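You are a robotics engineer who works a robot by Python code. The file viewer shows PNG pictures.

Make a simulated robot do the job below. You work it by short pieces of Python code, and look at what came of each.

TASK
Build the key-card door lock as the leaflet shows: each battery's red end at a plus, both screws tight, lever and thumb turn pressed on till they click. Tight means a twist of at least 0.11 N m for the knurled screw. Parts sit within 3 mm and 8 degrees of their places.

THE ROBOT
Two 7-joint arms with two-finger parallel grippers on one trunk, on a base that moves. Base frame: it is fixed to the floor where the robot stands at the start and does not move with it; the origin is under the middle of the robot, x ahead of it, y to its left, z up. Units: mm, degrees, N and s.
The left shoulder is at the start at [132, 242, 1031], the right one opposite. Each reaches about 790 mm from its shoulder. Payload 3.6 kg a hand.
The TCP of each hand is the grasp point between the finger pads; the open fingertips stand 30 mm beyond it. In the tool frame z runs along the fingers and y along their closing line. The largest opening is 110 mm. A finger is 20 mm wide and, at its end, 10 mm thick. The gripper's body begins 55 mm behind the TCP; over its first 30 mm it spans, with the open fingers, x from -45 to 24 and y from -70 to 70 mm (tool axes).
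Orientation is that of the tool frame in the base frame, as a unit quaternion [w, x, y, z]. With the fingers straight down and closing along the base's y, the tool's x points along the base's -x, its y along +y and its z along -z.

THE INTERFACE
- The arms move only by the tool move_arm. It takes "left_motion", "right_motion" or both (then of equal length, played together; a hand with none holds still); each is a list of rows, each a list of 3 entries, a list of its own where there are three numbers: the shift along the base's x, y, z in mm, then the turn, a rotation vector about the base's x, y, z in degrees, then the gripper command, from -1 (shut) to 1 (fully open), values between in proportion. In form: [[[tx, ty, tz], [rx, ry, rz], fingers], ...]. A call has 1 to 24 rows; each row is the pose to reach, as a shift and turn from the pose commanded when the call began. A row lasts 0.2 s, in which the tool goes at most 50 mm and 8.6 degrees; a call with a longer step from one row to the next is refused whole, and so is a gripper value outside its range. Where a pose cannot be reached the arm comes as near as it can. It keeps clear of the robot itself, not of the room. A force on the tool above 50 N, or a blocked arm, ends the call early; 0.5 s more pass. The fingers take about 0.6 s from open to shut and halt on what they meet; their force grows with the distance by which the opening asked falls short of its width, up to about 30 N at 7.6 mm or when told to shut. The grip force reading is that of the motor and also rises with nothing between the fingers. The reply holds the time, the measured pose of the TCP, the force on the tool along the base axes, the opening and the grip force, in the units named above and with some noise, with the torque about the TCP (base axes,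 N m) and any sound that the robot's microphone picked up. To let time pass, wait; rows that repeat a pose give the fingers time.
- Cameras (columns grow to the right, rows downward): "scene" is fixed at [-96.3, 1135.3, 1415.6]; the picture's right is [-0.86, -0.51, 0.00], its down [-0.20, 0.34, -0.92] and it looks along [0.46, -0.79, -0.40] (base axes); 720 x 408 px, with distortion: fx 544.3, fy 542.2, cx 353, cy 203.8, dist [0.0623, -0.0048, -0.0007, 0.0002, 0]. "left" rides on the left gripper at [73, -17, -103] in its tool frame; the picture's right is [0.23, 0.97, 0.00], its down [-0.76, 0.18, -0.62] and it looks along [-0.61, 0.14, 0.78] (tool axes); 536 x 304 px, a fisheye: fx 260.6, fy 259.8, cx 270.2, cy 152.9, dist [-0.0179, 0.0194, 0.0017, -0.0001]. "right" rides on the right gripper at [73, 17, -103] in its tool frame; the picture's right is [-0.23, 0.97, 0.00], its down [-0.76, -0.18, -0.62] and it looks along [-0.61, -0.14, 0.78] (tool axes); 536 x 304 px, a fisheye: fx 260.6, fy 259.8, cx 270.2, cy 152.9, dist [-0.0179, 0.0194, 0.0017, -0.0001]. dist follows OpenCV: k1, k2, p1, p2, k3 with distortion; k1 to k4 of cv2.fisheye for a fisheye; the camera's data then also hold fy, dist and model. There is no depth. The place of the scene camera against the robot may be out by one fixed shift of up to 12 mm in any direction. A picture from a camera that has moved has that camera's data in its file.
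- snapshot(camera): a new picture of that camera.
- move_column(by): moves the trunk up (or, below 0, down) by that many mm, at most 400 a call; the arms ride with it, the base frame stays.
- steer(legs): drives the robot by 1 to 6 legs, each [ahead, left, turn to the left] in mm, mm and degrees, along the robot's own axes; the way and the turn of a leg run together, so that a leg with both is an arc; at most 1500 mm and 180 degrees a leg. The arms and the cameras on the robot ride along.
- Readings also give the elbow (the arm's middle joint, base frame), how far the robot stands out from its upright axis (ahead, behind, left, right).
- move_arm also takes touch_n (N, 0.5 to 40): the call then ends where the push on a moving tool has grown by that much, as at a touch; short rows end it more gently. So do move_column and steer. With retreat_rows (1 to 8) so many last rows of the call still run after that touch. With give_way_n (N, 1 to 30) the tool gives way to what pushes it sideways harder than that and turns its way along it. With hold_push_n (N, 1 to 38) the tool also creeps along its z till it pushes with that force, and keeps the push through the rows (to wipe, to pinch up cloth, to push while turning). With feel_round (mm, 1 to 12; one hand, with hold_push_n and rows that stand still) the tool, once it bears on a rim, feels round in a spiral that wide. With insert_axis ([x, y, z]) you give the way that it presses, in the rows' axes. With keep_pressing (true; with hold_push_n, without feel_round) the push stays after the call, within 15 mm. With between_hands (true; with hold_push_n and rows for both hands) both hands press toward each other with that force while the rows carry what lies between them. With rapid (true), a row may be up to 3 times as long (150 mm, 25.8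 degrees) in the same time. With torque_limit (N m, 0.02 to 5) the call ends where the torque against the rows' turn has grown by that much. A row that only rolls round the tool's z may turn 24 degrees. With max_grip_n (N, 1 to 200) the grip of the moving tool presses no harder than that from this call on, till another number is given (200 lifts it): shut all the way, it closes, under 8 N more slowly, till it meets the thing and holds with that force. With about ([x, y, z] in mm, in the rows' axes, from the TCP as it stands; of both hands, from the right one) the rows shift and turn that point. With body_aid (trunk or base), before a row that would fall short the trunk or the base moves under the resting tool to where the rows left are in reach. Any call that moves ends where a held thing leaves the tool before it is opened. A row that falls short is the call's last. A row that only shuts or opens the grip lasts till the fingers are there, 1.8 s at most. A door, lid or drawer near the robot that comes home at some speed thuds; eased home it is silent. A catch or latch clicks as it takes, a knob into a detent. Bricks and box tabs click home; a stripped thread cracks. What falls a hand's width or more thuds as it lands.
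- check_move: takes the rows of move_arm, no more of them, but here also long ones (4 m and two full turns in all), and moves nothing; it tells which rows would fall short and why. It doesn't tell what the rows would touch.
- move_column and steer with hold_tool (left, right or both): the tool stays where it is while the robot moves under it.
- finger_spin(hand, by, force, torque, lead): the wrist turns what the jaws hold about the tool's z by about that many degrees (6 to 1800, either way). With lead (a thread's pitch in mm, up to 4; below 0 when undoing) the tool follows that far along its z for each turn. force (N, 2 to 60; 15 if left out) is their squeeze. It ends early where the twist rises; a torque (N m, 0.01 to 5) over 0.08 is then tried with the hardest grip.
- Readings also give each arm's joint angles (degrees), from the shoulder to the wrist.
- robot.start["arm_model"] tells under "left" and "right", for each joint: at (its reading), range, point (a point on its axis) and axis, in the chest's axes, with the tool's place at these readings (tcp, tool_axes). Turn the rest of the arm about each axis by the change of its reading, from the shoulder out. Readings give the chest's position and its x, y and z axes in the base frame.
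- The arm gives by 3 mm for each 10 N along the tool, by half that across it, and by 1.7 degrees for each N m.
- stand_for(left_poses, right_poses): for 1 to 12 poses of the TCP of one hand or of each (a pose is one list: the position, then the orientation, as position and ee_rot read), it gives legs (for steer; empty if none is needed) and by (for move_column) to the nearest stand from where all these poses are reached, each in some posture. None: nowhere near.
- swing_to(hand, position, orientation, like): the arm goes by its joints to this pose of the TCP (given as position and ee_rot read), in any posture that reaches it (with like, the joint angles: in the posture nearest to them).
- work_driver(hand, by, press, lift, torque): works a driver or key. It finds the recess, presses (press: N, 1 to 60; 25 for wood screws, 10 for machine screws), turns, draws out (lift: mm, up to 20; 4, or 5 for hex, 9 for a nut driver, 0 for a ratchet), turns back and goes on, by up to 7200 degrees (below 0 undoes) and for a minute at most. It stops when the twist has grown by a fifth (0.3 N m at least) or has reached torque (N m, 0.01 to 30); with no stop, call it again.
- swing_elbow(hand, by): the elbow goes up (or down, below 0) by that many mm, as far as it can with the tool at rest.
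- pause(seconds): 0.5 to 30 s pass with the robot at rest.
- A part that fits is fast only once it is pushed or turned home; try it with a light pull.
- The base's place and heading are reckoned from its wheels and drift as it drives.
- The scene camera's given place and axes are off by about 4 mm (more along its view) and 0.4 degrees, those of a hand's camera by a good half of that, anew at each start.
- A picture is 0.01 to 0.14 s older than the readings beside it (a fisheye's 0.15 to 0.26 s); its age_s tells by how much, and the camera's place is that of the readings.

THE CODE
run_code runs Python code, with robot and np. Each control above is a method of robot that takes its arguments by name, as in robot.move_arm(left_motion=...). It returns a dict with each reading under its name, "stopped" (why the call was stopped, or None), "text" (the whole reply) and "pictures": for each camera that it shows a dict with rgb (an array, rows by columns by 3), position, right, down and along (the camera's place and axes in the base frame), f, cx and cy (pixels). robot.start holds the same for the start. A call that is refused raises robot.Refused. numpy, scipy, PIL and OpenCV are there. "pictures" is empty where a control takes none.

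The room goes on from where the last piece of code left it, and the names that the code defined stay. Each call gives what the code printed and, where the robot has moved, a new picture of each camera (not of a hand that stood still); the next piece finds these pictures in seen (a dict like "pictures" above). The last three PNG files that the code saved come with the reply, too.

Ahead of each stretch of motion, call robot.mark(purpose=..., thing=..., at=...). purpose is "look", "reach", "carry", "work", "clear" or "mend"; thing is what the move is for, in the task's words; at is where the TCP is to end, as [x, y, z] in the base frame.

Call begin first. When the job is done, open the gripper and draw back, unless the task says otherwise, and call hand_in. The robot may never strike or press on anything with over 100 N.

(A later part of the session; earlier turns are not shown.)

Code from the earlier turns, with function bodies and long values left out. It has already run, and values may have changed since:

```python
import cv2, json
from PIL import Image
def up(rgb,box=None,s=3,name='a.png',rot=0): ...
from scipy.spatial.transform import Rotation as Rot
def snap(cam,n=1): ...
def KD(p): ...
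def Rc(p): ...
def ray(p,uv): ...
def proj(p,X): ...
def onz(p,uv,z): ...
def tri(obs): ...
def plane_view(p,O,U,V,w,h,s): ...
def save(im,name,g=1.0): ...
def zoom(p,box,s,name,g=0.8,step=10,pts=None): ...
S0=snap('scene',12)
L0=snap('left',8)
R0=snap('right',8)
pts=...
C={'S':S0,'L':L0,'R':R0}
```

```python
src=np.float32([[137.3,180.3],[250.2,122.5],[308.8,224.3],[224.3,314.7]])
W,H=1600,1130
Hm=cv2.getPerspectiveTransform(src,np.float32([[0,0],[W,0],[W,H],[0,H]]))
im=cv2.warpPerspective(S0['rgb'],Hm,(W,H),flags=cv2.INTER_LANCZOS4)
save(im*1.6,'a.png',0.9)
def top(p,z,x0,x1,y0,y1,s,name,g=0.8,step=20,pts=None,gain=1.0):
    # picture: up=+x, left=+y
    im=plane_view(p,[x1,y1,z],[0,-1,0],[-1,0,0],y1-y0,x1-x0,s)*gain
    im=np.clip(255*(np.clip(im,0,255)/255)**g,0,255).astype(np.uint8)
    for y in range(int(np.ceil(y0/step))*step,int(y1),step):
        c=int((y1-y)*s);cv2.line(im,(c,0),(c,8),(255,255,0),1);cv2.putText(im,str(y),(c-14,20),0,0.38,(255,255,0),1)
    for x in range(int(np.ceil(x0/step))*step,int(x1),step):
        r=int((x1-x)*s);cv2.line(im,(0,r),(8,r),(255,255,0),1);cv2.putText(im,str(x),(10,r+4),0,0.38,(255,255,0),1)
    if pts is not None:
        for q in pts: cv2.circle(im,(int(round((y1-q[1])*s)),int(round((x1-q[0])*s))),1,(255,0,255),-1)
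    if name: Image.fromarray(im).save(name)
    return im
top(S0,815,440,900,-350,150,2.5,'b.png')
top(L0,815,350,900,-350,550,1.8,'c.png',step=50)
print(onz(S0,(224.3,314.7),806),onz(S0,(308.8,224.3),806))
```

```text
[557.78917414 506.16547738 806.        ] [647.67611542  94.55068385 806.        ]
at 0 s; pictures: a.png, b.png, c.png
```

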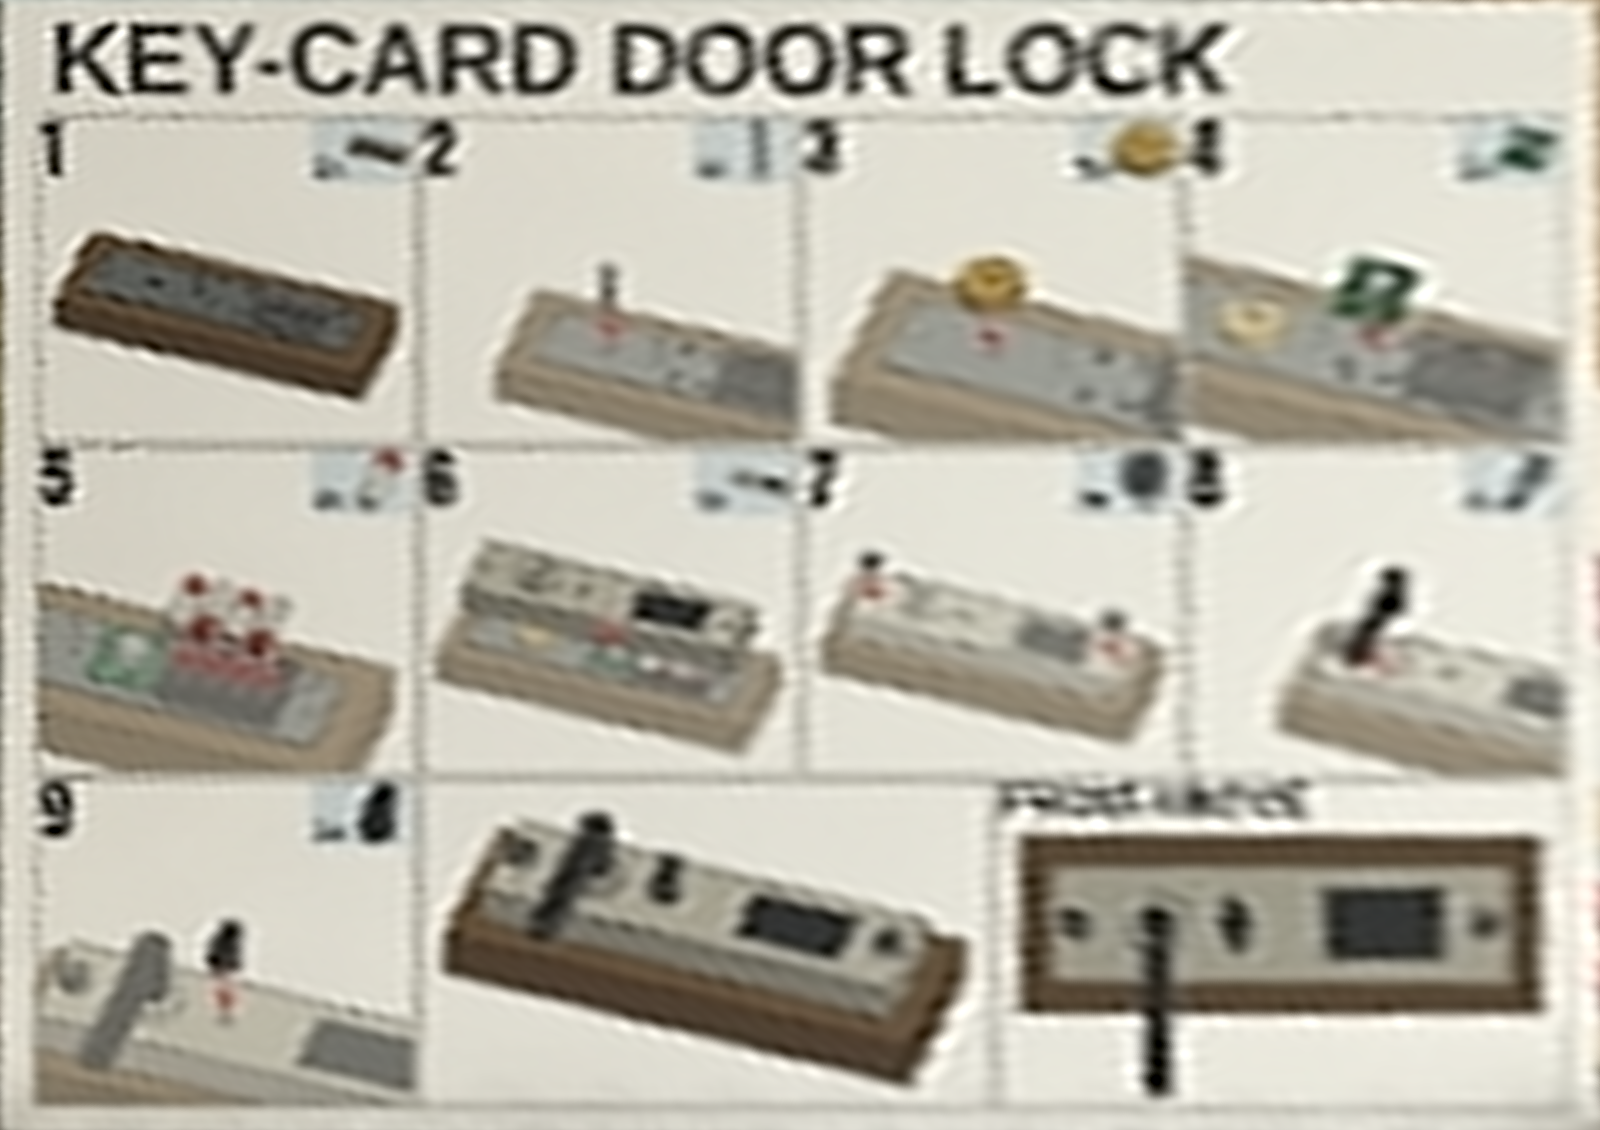

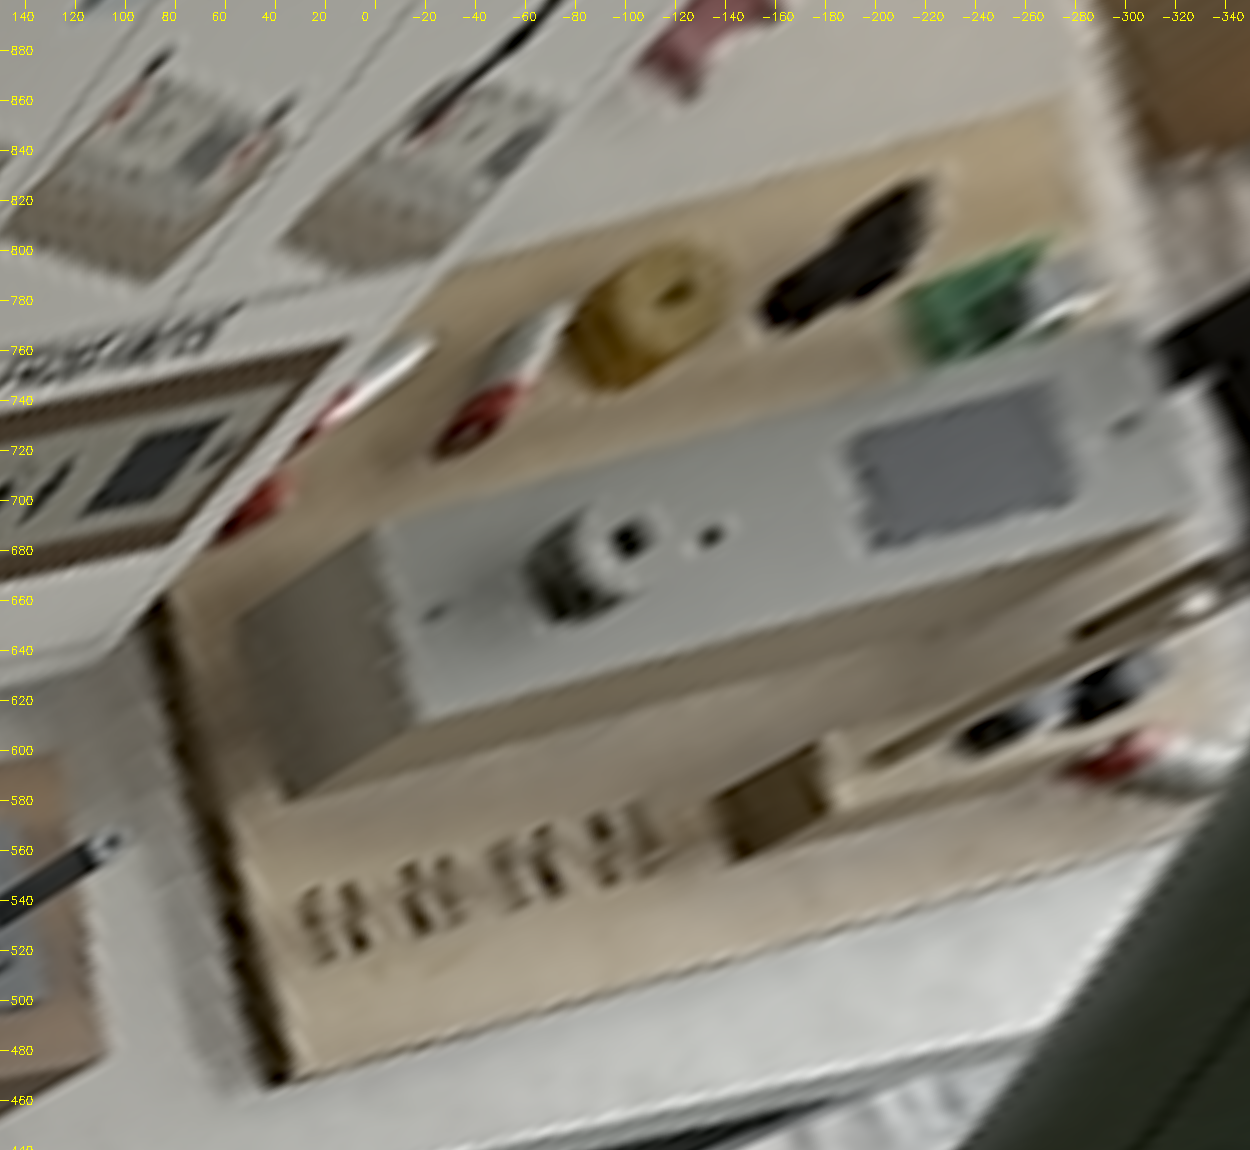

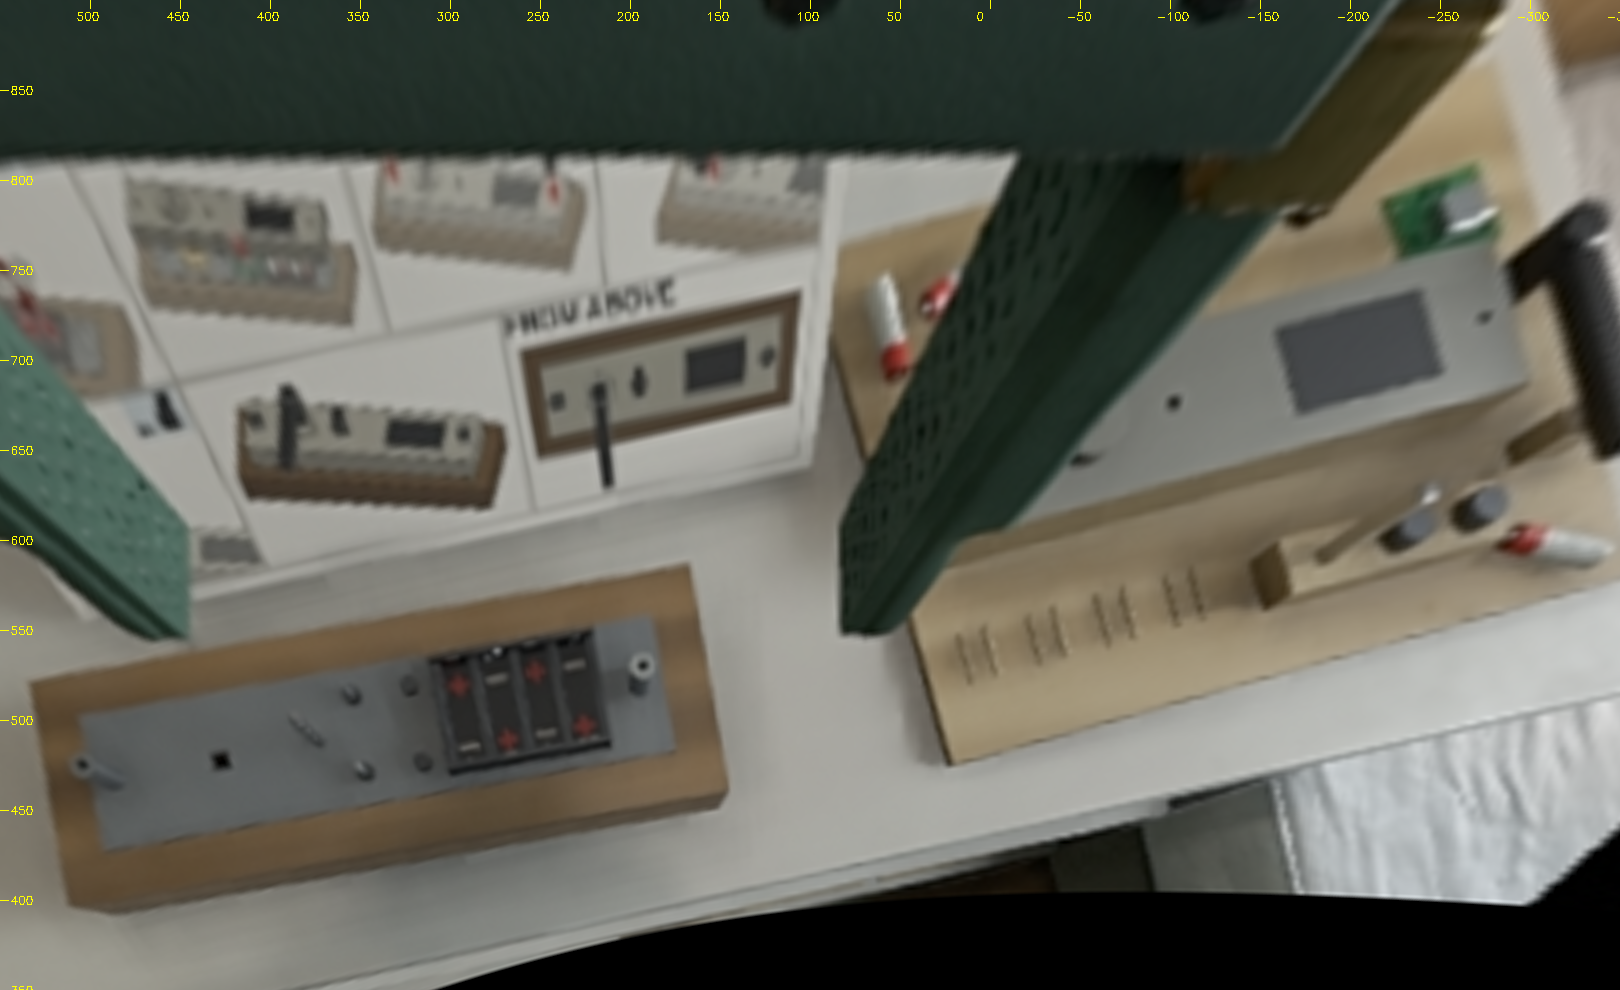

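```python
def Rdown(yaw): return Rot.from_euler('z',yaw,degrees=True)*Rot.from_quat([0,1,0,0])
def q_of(R):
    x,y,z,w=R.as_quat(); return [float(w),float(x),float(y),float(z)]
def R_of(q): return Rot.from_quat([q[1],q[2],q[3],q[0]])
def pose(p,yaw): return [float(a) for a in p]+q_of(Rdown(yaw))
# table edge
for uv in [(420,190),(386,254),(334,340),(297,407)]: print(onz(S0,uv,806).round())
for uv in [(3,55),(65,35),(480,41)]: print('L',onz(L0,uv,808).round())
poses=[pose((458,468,900),10),pose((467,413,980),10),pose((505,197,900),10),pose((577,-165,890),15),pose((595,-310,845),80),pose((680,-280,880),15),pose((775,-245,845),15),pose((780,-170,850),15),pose((765,-100,845),15),pose((720,55,845),10),pose((745,15,845),-50)]
for kw in [dict(right_poses=poses),dict(left_poses=poses)]:
    try:
        r=robot.stand_for(**kw); print(r if r is None else {k:v for k,v in r.items() if k!='pictures'})
    except Exception as e: print(e)
zoom(S0,(300,150,720,408),3.5,'a.png',g=0.5,step=20)
zoom(R0,(0,0,536,304),3,'b.png',g=0.6,step=20)
```

```text
[ 497. -271.  806.]
[402. 136. 806.]
[336. 466. 806.]
[298. 630. 806.]
L [ 528. -397.  808.]
L [ 477. -167.  808.]
L [297. 638. 808.]
{'stopped': None, 'text': 'legs: [[75.0, 0.0, 0.0], [0.0, 0.0, 60.0]]\nby: 0.0', 'legs': [[75.0, 0.0, 0.0], [0.0, 0.0, 60.0]], 'by': 0.0}
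{'stopped': None, 'text': 'legs: [[150.0, -150.0, 0.0], [0.0, 0.0, -30.0]]\nby: 0.0', 'legs': [[150.0, -150.0, 0.0], [0.0, 0.0, -30.0]], 'by': 0.0}
at 0 s; pictures: scene, a.png, b.png
```

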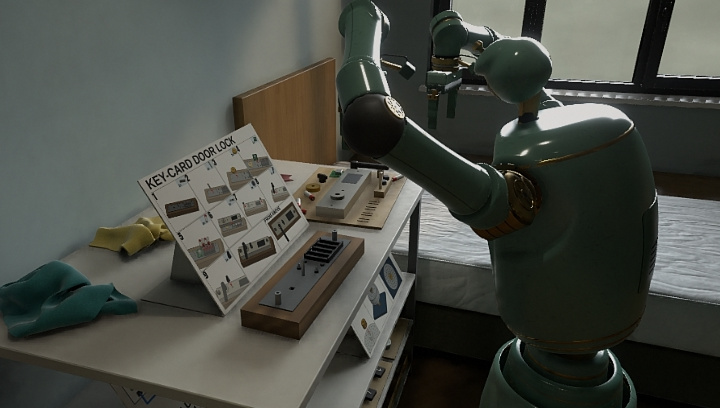

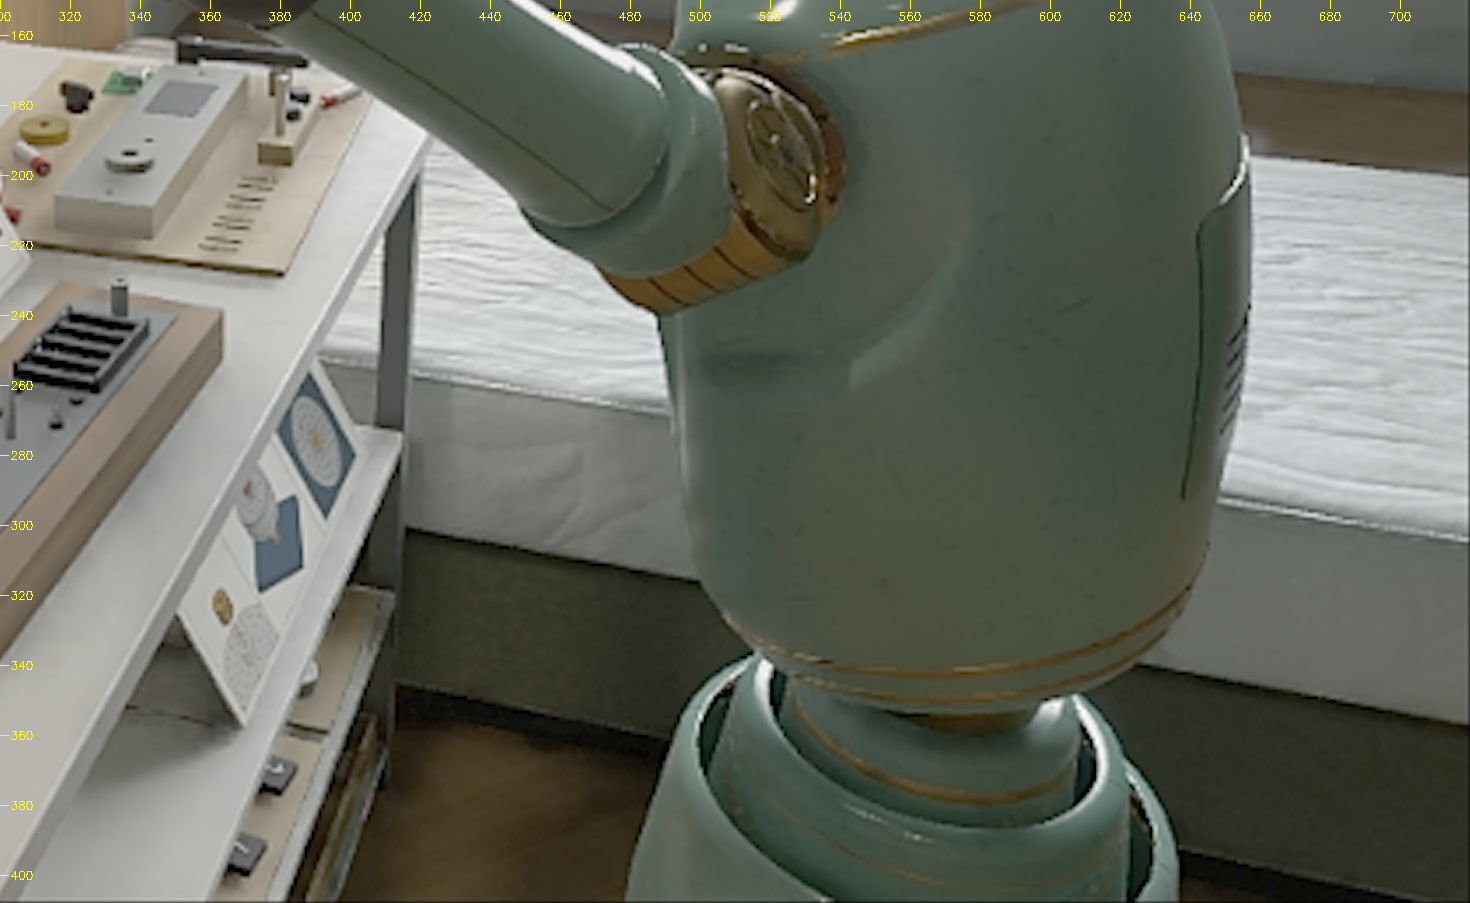

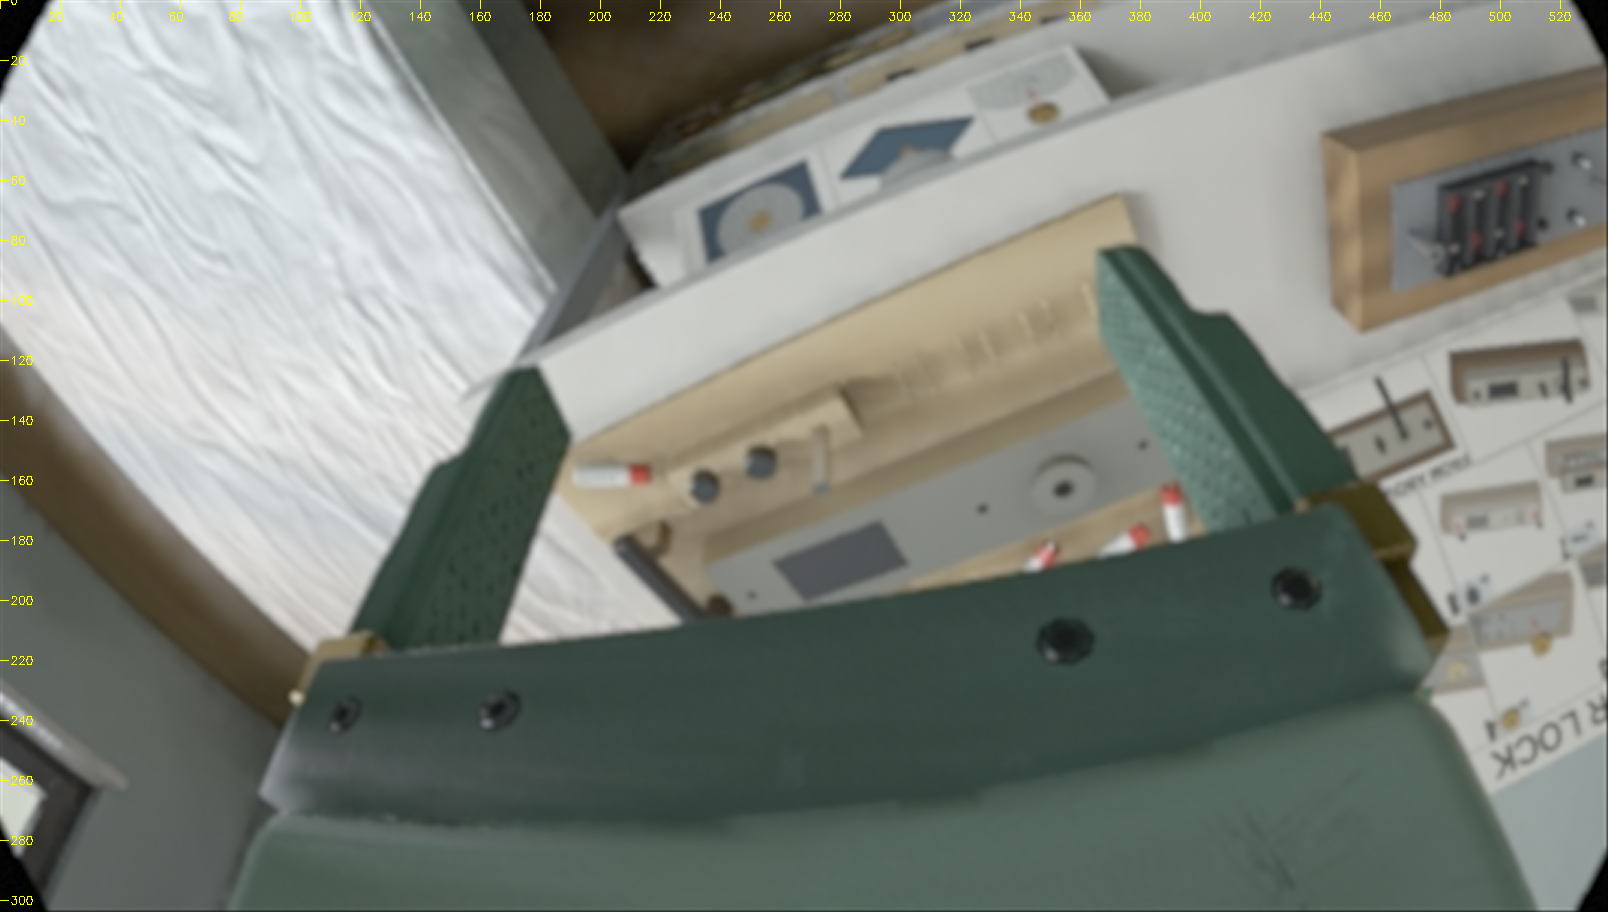

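```python
from scipy.optimize import least_squares
AM=robot.start['arm_model']
def rotm(a,t):
    a=np.array(a)/np.linalg.norm(a);K=np.array([[0,-a[2],a[1]],[a[2],0,-a[0]],[-a[1],a[0],0]]);t=np.radians(t)
    return np.eye(3)+np.sin(t)*K+(1-np.cos(t))*K@K
def fk(h,q):
    m=AM[h];R=np.eye(3);t=np.zeros(3);ps=[]
    for i in range(7):
        p=np.array(m['point'][i]);ps.append(R@p+t)
        Ri=rotm(m['axis'][i],q[i]-m['at'][i]);t=t+R@(p-Ri@p);R=R@Ri
    return R@np.array(m['tcp'])+t, R@np.array(m['tool_axes']).T, ps
CH0=np.array(robot.start['chest position']);CA0=np.array(robot.start['chest axes']).T
p,R,ps=fk('right',AM['right']['at']);print(CH0+CA0@p,CA0@R,[ (CH0+CA0@a).round() for a in ps])
print(np.linalg.norm(ps[3]-ps[1]),np.linalg.norm(ps[5]-ps[3]),np.linalg.norm(p-ps[5]))
def chest(st):
    Rz=rotm([0,0,1],st[2]);return Rz@CH0+[st[0],st[1],0],Rz@CA0
def ik(h,P,R,ch,q0,w=0.02):
    c,A=ch;Pt=A.T@(np.array(P)-c);Rt=A.T@R.as_matrix();rg=np.array(AM[h]['range'])
    q0=np.clip(q0,rg[:,0]+.1,rg[:,1]-.1)
    def f(q):
        p,Rm,_=fk(h,q)
        return np.r_[p-Pt,np.degrees(Rot.from_matrix(Rm@Rt.T).as_rotvec())*3,(q-q0)*w]
    s=least_squares(f,q0,bounds=(rg[:,0],rg[:,1]))
    return s.x,np.linalg.norm(s.fun[:6]),c+A@fk(h,s.x)[2][3]
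T={'postL':((458,468,905),10),'sq':((467,413,990),10),'sql':((467,413,875),10),'postR':((505,197,905),10),'spin':((577,-165,890),15),'B4':((595,-310,845),80),'lever':((680,-280,880),15),'pcb':((775,-245,845),15),'thumb':((780,-170,850),15),'thumbup':((780,-170,930),15),'disc':((765,-100,845),15),'B1':((720,55,845),10),'B2':((745,15,845),-50),'B2b':((745,15,845),130)}
for st in [(70,130,12),(70,110,30),(80,60,40),(85,40,50),(90,20,60)]:
    ch=chest(st);print(st,'shoulder',(ch[0]+ch[1]@np.array(AM['right']['point'][1])).round())
    for k,(P,y) in T.items():
        q,e,el=ik('right',P,Rdown(y),ch,np.array(AM['right']['at']))
        print('  ',k,q.round(),round(e,1),el.round())
```

```text
[ 390.86748 -128.9     1092.80736] [[-9.9993032e-01 -1.8992000e-04 -5.3746000e-04]
 [-1.0000000e-04  1.0000000e+00  1.0000000e-04]
 [ 5.3746000e-04  6.2660000e-05 -9.9993032e-01]] [array([ 132., -174., 1032.]), array([ 132., -243., 1032.]), array([ 191., -298., 1079.]), array([ 340., -402., 1203.]), array([ 371., -319., 1241.]), array([ 391., -129., 1283.]), array([ 391., -129., 1228.])]
313.36933481117774 289.4892744127147 189.9589692538891
(70, 130, 12) shoulder [ 249.  -80. 1032.]
   postL [ 119.  -23.  -90.   65. -110.   97. -120.] 38.7 [ 483.  122. 1084.]
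   sq [ 133.  -23.  -90.   59. -102.  113. -133.] 5.1 [ 463.  118. 1150.]
   sql [ 114.  -23.  -90.   65. -119.  109. -125.] 1.0 [ 487.  123. 1062.]
   postR [ 121.   19.  -91.  113. -112.  107. -118.] 0.0 [ 556.  -88. 1098.]
   spin [ 168.   77. -147.  124. -115.  104. -172.] 14.9 [ 374. -361. 1093.]
   B4 [ 138.   80. -147.  126. -164.   85. -172.] 203.1 [ 383. -363. 1045.]
   lever [ 158.   74. -147.  102. -119.   91. -172.] 68.0 [ 392. -352. 1094.]
   pcb [ 144.   57. -147.   84. -101.   70. -172.] 60.5 [ 462. -293. 1119.]
   thumb [ 143.   48. -147.   83.  -92.   70. -172.] 44.5 [ 488. -254. 1137.]
   thumbup [ 153.   48. -147.   85.  -93.   77. -172.] 57.2 [ 466. -260. 1169.]
   disc [ 138.   43. -140.   83.  -90.   75. -172.] 25.3 [ 506. -230. 1132.]
   B1 [ 117.   35. -103.   83. -113.  100. -162.] 0.0 [ 546. -174. 1066.]
   B2 [ 114.   38.  -99.   78. -117.  104. -111.] 0.0 [ 542. -190. 1053.]
   B2b [ 137.   40. -147.  111. -156.   27. -172.] 153.3 [ 514. -217. 1129.]
(70, 110, 30) shoulder [ 305.  -34. 1032.]
   postL [ 121.  -10.  -94.   69. -110.  107. -116.] 0.0 [ 520.  185. 1096.]
   sq [ 131.    0.  -90.   80. -106.  115. -118.] 0.0 [ 541.  135. 1151.]
   sql [ 117.    1.  -94.   87. -115.  105. -108.] 0.0 [ 562.  140. 1076.]
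   postR [ 121.   42.  -91.  129. -113.  109. -108.] 0.0 [ 611.  -72. 1089.]
   spin [  49.  134.  -50.  133.  -90.   70. -172.] 13.8 [ 352. -286. 1212.]
   B4 [   3.  144.  -70.  108. -164.  -39. -119.] 0.1 [ 471. -174. 1259.]
   lever [  32.  131.  -52.  112.  -90.   53. -172.] 57.5 [ 406. -265. 1218.]
   pcb [  10.  120.  -29.   95.  -90.   56. -172.] 57.1 [ 483. -253. 1170.]
   thumb [   2.  119.  -13.   95.  -90.   65. -172.] 40.1 [ 503. -240. 1162.]
   thumbup [  13.  123.  -14.   97.  -90.   73. -172.] 54.4 [ 476. -241. 1195.]
   disc [ 156.   77. -147.   97. -114.   92. -172.] 26.6 [ 521. -257. 1079.]
   B1 [ 122.   65. -107.  102. -117.  102. -156.] 0.0 [ 574. -194. 1060.]
   B2 [ 118.   69. -103.   97. -120.  105. -106.] 0.0 [ 564. -210. 1050.]
   B2b [ 136.   66. -147.  121. -164.   51. -172.] 188.9 [ 564. -205. 1076.]
(80, 60, 40) shoulder [ 337.  -41. 1032.]
   postL [ 120.   -3.  -95.   69. -112.  108. -113.] 0.0 [ 539.  190. 1093.]
   sq [ 130.    6.  -91.   81. -107.  116. -114.] 0.0 [ 563.  142. 1148.]
   sql [ 116.    8.  -94.   88. -116.  106. -104.] 0.0 [ 583.  148. 1073.]
   postR [ 121.   47.  -91.  132. -113.  111. -101.] 0.0 [ 645.  -56. 1085.]
   spin [  60.  143.  -63.  139.  -90.   70. -172.] 9.5 [ 359. -296. 1214.]
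   B4 [  11.  145.  -85.  115. -163.  -35. -125.] 0.0 [ 491. -176. 1270.]
   lever [  45.  138.  -68.  118.  -90.   53. -172.] 52.1 [ 418. -273. 1227.]
   pcb [  33.  122.  -53.  101.  -90.   57. -172.] 49.0 [ 498. -267. 1179.]
   thumb [  27.  119.  -39.  101.  -90.   66. -172.] 31.1 [ 519. -257. 1168.]
   thumbup [  33.  125.  -36.  103.  -90.   74. -172.] 46.2 [ 491. -257. 1199.]
   disc [  19.  115.  -25.  102.  -90.   73. -172.] 8.6 [ 541. -245. 1154.]
   B1 [ 124.   77. -107.  109. -121.  105. -152.] 0.0 [ 601. -209. 1050.]
   B2 [ 122.   82. -105.  105. -123.  107. -101.] 0.0 [ 588. -228. 1042.]
   B2b [ 139.   66. -147.  130. -159.   77. -172.] 197.2 [ 619. -167. 1084.]
(85, 40, 50) shoulder [ 356.  -15. 1032.]
   postL [ 119.   10.  -94.   80. -114.  109. -106.] 0.0 [ 573.  203. 1091.]
   sq [ 130.   19.  -92.   90. -109.  117. -108.] 0.0 [ 594.  155. 1143.]
   sql [ 115.   21.  -93.   96. -118.  108.  -99.] 0.0 [ 611.  162. 1069.]
   postR [ 124.   60.  -92.  139. -113.  112.  -97.] 0.0 [ 664.  -45. 1080.]
   spin [  79.  147.  -75.  140. -105.   89. -172.] 28.0 [ 368. -302. 1158.]
   B4 [  20.  143. -104.  113. -158.  -36. -132.] 0.0 [ 506. -160. 1266.]
   lever [  51.  146.  -84.  119.  -90.   47. -172.] 57.7 [ 425. -241. 1238.]
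   pcb [  49.  129.  -75.  103.  -90.   53. -172.] 52.7 [ 501. -245. 1187.]
   thumb [  48.  125.  -65.  104.  -90.   63. -172.] 34.2 [ 519. -240. 1177.]
   thumbup [  49.  133.  -57.  106.  -90.   72. -172.] 50.1 [ 489. -239. 1207.]
   disc [  46.  121.  -56.  106.  -90.   71. -172.] 11.0 [ 538. -234. 1163.]
   B1 [ 124.   94. -104.  115. -127.  112. -155.] 0.0 [ 602. -209. 1027.]
   B2 [ 126.   98. -105.  110. -129.  114. -105.] 0.0 [ 586. -227. 1020.]
   B2b [ 136.   74. -147.  133. -164.   92. -172.] 220.5 [ 646. -129. 1057.]
(90, 20, 60) shoulder [ 366.   13. 1032.]
   postL [ 119.   24.  -94.   89. -116.  110. -101.] 0.0 [ 599.  215. 1087.]
   sq [ 130.   32.  -92.   98. -111.  119. -103.] 0.0 [ 617.  169. 1136.]
   sql [ 115.   34.  -93.  104. -119.  109.  -94.] 0.0 [ 632.  175. 1065.]
   postR [ 128.   73.  -95.  144. -113.  115.  -97.] 2.0 [ 673.  -36. 1070.]
   spin [  84.  147.  -81.  137. -115.  104. -172.] 67.6 [ 423. -277. 1137.]
   B4 [154.  58.  67. 109.  51.  78. -31.] 0.1 [ 653.  -48. 1143.]
   lever [  45.  147.  -98.  115.  -84.   38. -172.] 69.0 [ 477. -184. 1250.]
   pcb [  58.  137.  -91.  104.  -90.   49. -172.] 58.4 [ 502. -219. 1194.]
   thumb [  59.  134.  -82.  106.  -90.   60. -172.] 39.8 [ 516. -216. 1185.]
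   thumbup [  58.  142.  -72.  108.  -90.   68. -172.] 56.3 [ 483. -214. 1214.]
   disc [  60.  130.  -75.  109.  -90.   67. -172.] 16.5 [ 531. -214. 1172.]
   B1 [ 119.  109.  -97.  119. -130.  116. -159.] 0.0 [ 592. -204. 1015.]
   B2 [ 124.  114.  -99.  113. -135.  120. -111.] 0.0 [ 576. -218. 1001.]
   B2b [ 133.   79. -147.  134. -164.  105. -172.] 246.1 [ 668.  -72. 1041.]
at 0 s; pictures: none, as the robot has not moved
```

```python
print('bed',onz(S0,(413,352),0).round(),onz(S0,(490,366),0).round(),onz(S0,(640,398),0).round())
seq=[('spin',(577,-165,890),-75),('sq',(467,413,960),-80),('disc',(765,-100,845),-75),('sql',(467,413,875),-80),('pcb',(775,-245,845),-75),('pcbl',(483,325,880),-80),('B4',(595,-310,845),-100),('slot',(495,260,880),-170),('B2',(745,15,845),-50),('slot',(495,260,880),-170),('screw',(598,-240,870),-75),('postL',(458,468,905),-80),('lever',(720,-280,880),-165),('sq',(467,413,960),-170),('thumb',(780,-170,850),-165)]
for st in [(25,150,20),(35,120,28),(45,90,36)]:
    ch=chest(st);print(st,'shoulder',(ch[0]+ch[1]@np.array(AM['right']['point'][1])).round(),'edge',422-st[0]*.977-st[1]*.215)
    q=np.array(AM['right']['at']);P0=ch[0]+ch[1]@fk('right',q)[0];y0=st[2]
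    for k,P,y in seq:
        for t in np.linspace(0,1,6)[1:]:
            q,e,el=ik('right',P0+(np.array(P)-P0)*t+[0,0,60*np.sin(np.pi*t)],Rdown(y0+(y-y0)*t),ch,q)
        P0=np.array(P);y0=y
        print('  ',k,q.round(),round(e,1),el.round())
```

```text
bed [ 594. -514.    0.] [ 305. -591.    0.] [-195. -701.    0.]
(25, 150, 20) shoulder [ 232.  -33. 1032.] edge 365.325
   spin [ 142.   95. -113.  115. -133.  127. -110.] 0.0 [ 343. -326. 1022.]
   sq [ 126.   -6.  -91.   73. -109.  114.  -38.] 0.0 [ 485.  125. 1127.]
   disc [ 120.   57. -110.   65. -111.  101. -110.] 0.0 [ 495. -201. 1061.]
   sql [ 116.   -5.  -93.   77. -116.  107.  -32.] 0.0 [ 499.  125. 1071.]
   pcb [ 117.   60. -110.   41. -110.  104. -138.] 0.0 [ 488. -213. 1051.]
   pcbl [ 114.   12.  -89.   98. -121.  111.  -30.] 0.0 [ 535.   40. 1061.]
   B4 [ 117.  102.  -97.   93. -129.  113. -106.] 0.0 [ 307. -337. 1024.]
   slot [ 105.   23.  -79.  109. -134.  125.   52.] 0.0 [ 545.  -21. 1019.]
   B2 [ 115.   50. -101.   74. -116.  104. -119.] 0.0 [ 517. -162. 1054.]
   slot [ 101.   22.  -75.  109. -139.  130.   49.] 0.0 [ 544.  -18. 1004.]
   screw [ 109.   98.  -85.  102. -128.  117. -120.] 0.0 [ 325. -332. 1034.]
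   postL [ 111.  -18.  -80.   58. -136.  123.  -47.] 0.0 [ 459.  182. 1050.]
   lever [ 104.   75.  -76.   60. -138.  122.  -53.] 0.0 [ 433. -273. 1031.]
   sq [ 108.  -10.  -67.   73. -156.  147.   32.] 0.0 [ 490.  144. 1045.]
   thumb [ 100.   58.  -71.   52. -141.  119.  -43.] 0.0 [ 494. -204. 1014.]
(35, 120, 28) shoulder [ 265.  -32. 1032.] edge 362.005
   spin [ 147.  109. -109.  122. -148.  144. -120.] 0.0 [ 360. -326.  977.]
   sq [ 126.    1.  -91.   78. -109.  113.  -32.] 0.0 [ 516.  129. 1128.]
   disc [ 125.   72. -113.   78. -115.  102. -104.] 0.0 [ 507. -230. 1058.]
   sql [ 116.    2.  -94.   82. -115.  106.  -25.] 0.0 [ 530.  131. 1074.]
   pcb [ 125.   78. -112.   58. -117.  105. -131.] 0.0 [ 486. -254. 1048.]
   pcbl [ 114.   18.  -89.  103. -121.  111.  -24.] 0.0 [ 567.   48. 1061.]
   B4 [ 113.  116.  -92.  100. -129.  113. -105.] 0.0 [ 308. -343. 1022.]
   slot [ 104.   30.  -79.  115. -133.  124.   59.] 0.0 [ 578.  -13. 1019.]
   B2 [ 117.   63. -102.   85. -119.  104. -113.] 0.0 [ 538. -186. 1051.]
   slot [ 101.   29.  -75.  115. -137.  129.   56.] 0.0 [ 577.  -10. 1006.]
   screw [ 102.  112.  -81.  110. -124.  113. -116.] 0.0 [ 326. -339. 1046.]
   postL [ 109.  -11.  -78.   64. -138.  125.  -42.] 0.0 [ 491.  185. 1044.]
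   lever [ 100.   91.  -75.   72. -133.  120.  -46.] 0.0 [ 433. -297. 1037.]
   sq [ 108.   -3.  -67.   78. -155.  147.   38.] 0.0 [ 520.  149. 1043.]
   thumb [  95.   74.  -70.   67. -135.  117.  -35.] 0.0 [ 500. -239. 1017.]
(45, 90, 36) shoulder [ 294.  -29. 1032.] edge 358.685
   spin [ 138.  121.  -97.  128. -154.  152. -125.] 0.0 [ 367. -325.  962.]
   sq [ 125.    8.  -90.   83. -113.  116.  -27.] 0.0 [ 546.  136. 1121.]
   disc [ 128.   86. -111.   87. -123.  108. -103.] 0.0 [ 517. -249. 1039.]
   sql [ 114.    9.  -92.   87. -119.  109.  -21.] 0.0 [ 557.  138. 1065.]
   pcb [ 122.   93. -102.   69. -128.  111. -129.] 0.0 [ 487. -276. 1029.]
   pcbl [ 109.   25.  -84.  107. -127.  118.  -21.] 0.0 [ 595.   60. 1041.]
   B4 [ 107.  129.  -89.  105. -125.  109. -103.] 0.0 [ 307. -342. 1036.]
   slot [ 103.   36.  -77.  119. -133.  125.   65.] 0.0 [ 606.   -2. 1016.]
   B2 [ 116.   75.  -99.   94. -122.  107. -109.] 0.0 [ 555. -203. 1043.]
   slot [ 100.   35.  -73.  119. -138.  131.   61.] 0.0 [6.050e+02 1.000e+00 1.001e+03]
   screw [  98.  126.  -81.  115. -119.  107. -114.] 0.0 [ 326. -339. 1064.]
   postL [ 109.   -3.  -78.   69. -139.  127.  -37.] 0.0 [ 518.  190. 1040.]
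   lever [ 103.  105.  -79.   81. -129.  117.  -43.] 0.0 [ 433. -309. 1043.]
   sq [ 109.    5.  -68.   83. -151.  146.   45.] 0.0 [ 547.  155. 1045.]
   thumb [  96.   89.  -76.   77. -127.  112.  -27.] 0.0 [ 505. -261. 1032.]
at 0 s; pictures: none, as the robot has not moved
```

```python
ST=dict(robot.start)
def upd(r,show=True):
    for k,v in r.items():
        if k!='pictures': ST[k]=v
    if show: print(r['text'])
    return r
robot.mark(purpose='reach',thing='spindle (stand where tray and lock are both in reach)',at=[437,204,1091])
r=upd(robot.steer(legs=[[60,106,30]]))
print(r.keys())
```

```text
clock: 2.1
left_position: [269.2, 529.3, 1134.0]
left_ee_rot: [-0.001, -0.264, 0.964, -0.001]
left_contact_force: [0.3, 1.0, 0.5]
left_moment: [-0.04, -0.03, 0.01]
left_grip_width: 110.1
left_grasp_force: 0.0
left_joint angles: [161.5, 48.7, -99.4, 106.1, -101.3, 140.7, -172.4]
left_elbow: [30.8, 648.4, 1209.2]
right_position: [432.2, 208.0, 1091.0]
right_ee_rot: [0.0, -0.263, 0.965, 0.0]
right_contact_force: [-0.2, -0.6, 0.5]
right_moment: [-0.03, 0.0, -0.02]
right_grip_width: 109.9
right_grasp_force: 0.1
right_joint angles: [146.7, 36.0, -83.5, 113.5, -94.6, 128.2, -141.8]
right_elbow: [527.5, -54.9, 1199.0]
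trunk travel left (down, up): [-150.0, 613.0]
robot x, y, heading: [28.1, 116.9, 30.7]
stands out: [469.0, 326.0, 527.0, 464.0]
chest position: [127.8, 175.4, 1036.2]
chest axes: [[0.8178, 0.4827, -0.3134], [-0.5085, 0.8611, -0.0005], [0.2696, 0.1598, 0.9496]]
dict_keys(['stopped', 'text', 'clock', 'left_position', 'left_ee_rot', 'left_contact_force', 'left_moment', 'left_grip_width', 'left_grasp_force', 'left_joint angles', 'left_elbow', 'right_position', 'right_ee_rot', 'right_contact_force', 'right_moment', 'right_grip_width', 'right_grasp_force', 'right_joint angles', 'right_elbow', 'trunk travel left (down, up)', 'robot x, y, heading', 'stands out', 'chest position', 'chest axes', 'pictures'])
at 2 s; pictures: scene, right, left
```

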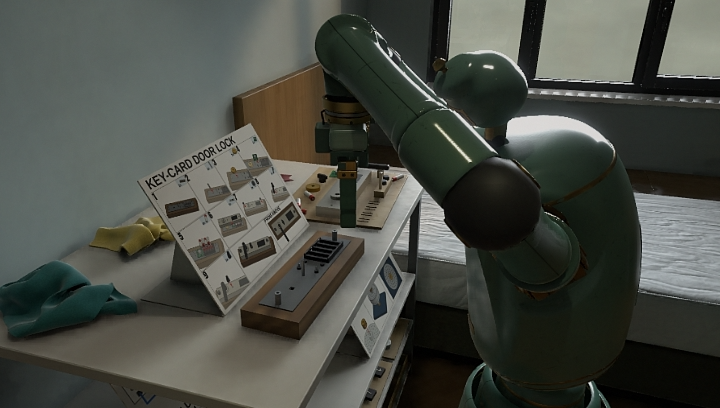

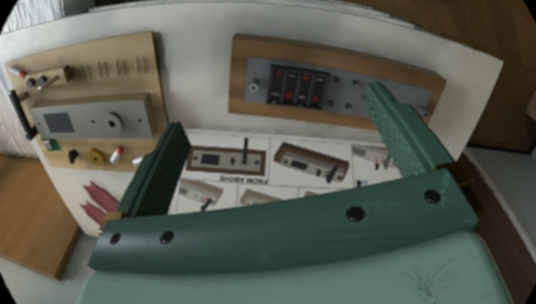

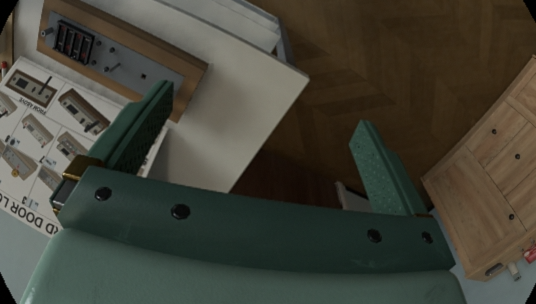

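```python
V={}
def rs(name,n=4):
    V[name]=snap('right',n);V[name]['tcp']=np.array(ST['right_position']);V[name]['q']=ST['right_ee_rot'];V[name]['w']=ST['right_grip_width'];return V[name]
for i in range(4):
    r=robot.snapshot(camera='right');p=r['pictures']['right'];print(p['position'],p['along'],p['right'],list(r.keys()))
rs('r1',8);L1=snap('left',10)
a=top(V['r1'],812,400,900,-360,150,2.5,'a.png')
a=top(V['r1'],845,380,590,130,530,3.5,None);b=top(L1,845,380,590,130,530,3.5,None)
Image.fromarray(np.vstack([a,b])).save('b.png')
# leaflet plane
BL=np.array([557.8,506.2,806]);BR=np.array([647.7,94.6,806]);U=(BR-BL)/np.linalg.norm(BR-BL)
d=ray(S0,(137.3,180.3));t=((BL-S0['position'])@U)/(d@U);TL=S0['position']+t*d;print(TL,np.linalg.norm(TL-BL))
Vv=(BL-TL)/np.linalg.norm(BL-TL)
save(plane_view(L1,TL-10*U,U,Vv,440,310,3.6)*1.3,'c.png',0.9)
```

```text
[ 359.1  186.1 1193.8] [ 0.5931  0.185  -0.7836] [-0.2993  0.9541 -0.0011] ['stopped', 'text', 'taken', 'pictures']
[ 359.1  186.1 1193.8] [ 0.5931  0.185  -0.7836] [-0.2993  0.9541 -0.0011] ['stopped', 'text', 'taken', 'pictures']
[ 359.1  186.1 1193.8] [ 0.5931  0.185  -0.7836] [-0.2993  0.9541 -0.0011] ['stopped', 'text', 'taken', 'pictures']
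[ 359.1  186.1 1193.8] [ 0.5931  0.185  -0.7836] [-0.2993  0.9541 -0.0011] ['stopped', 'text', 'taken', 'pictures']
[ 702.49313012  537.80328571 1063.45572943] 297.0156935035276
at 2 s; pictures: a.png, b.png, c.png
```

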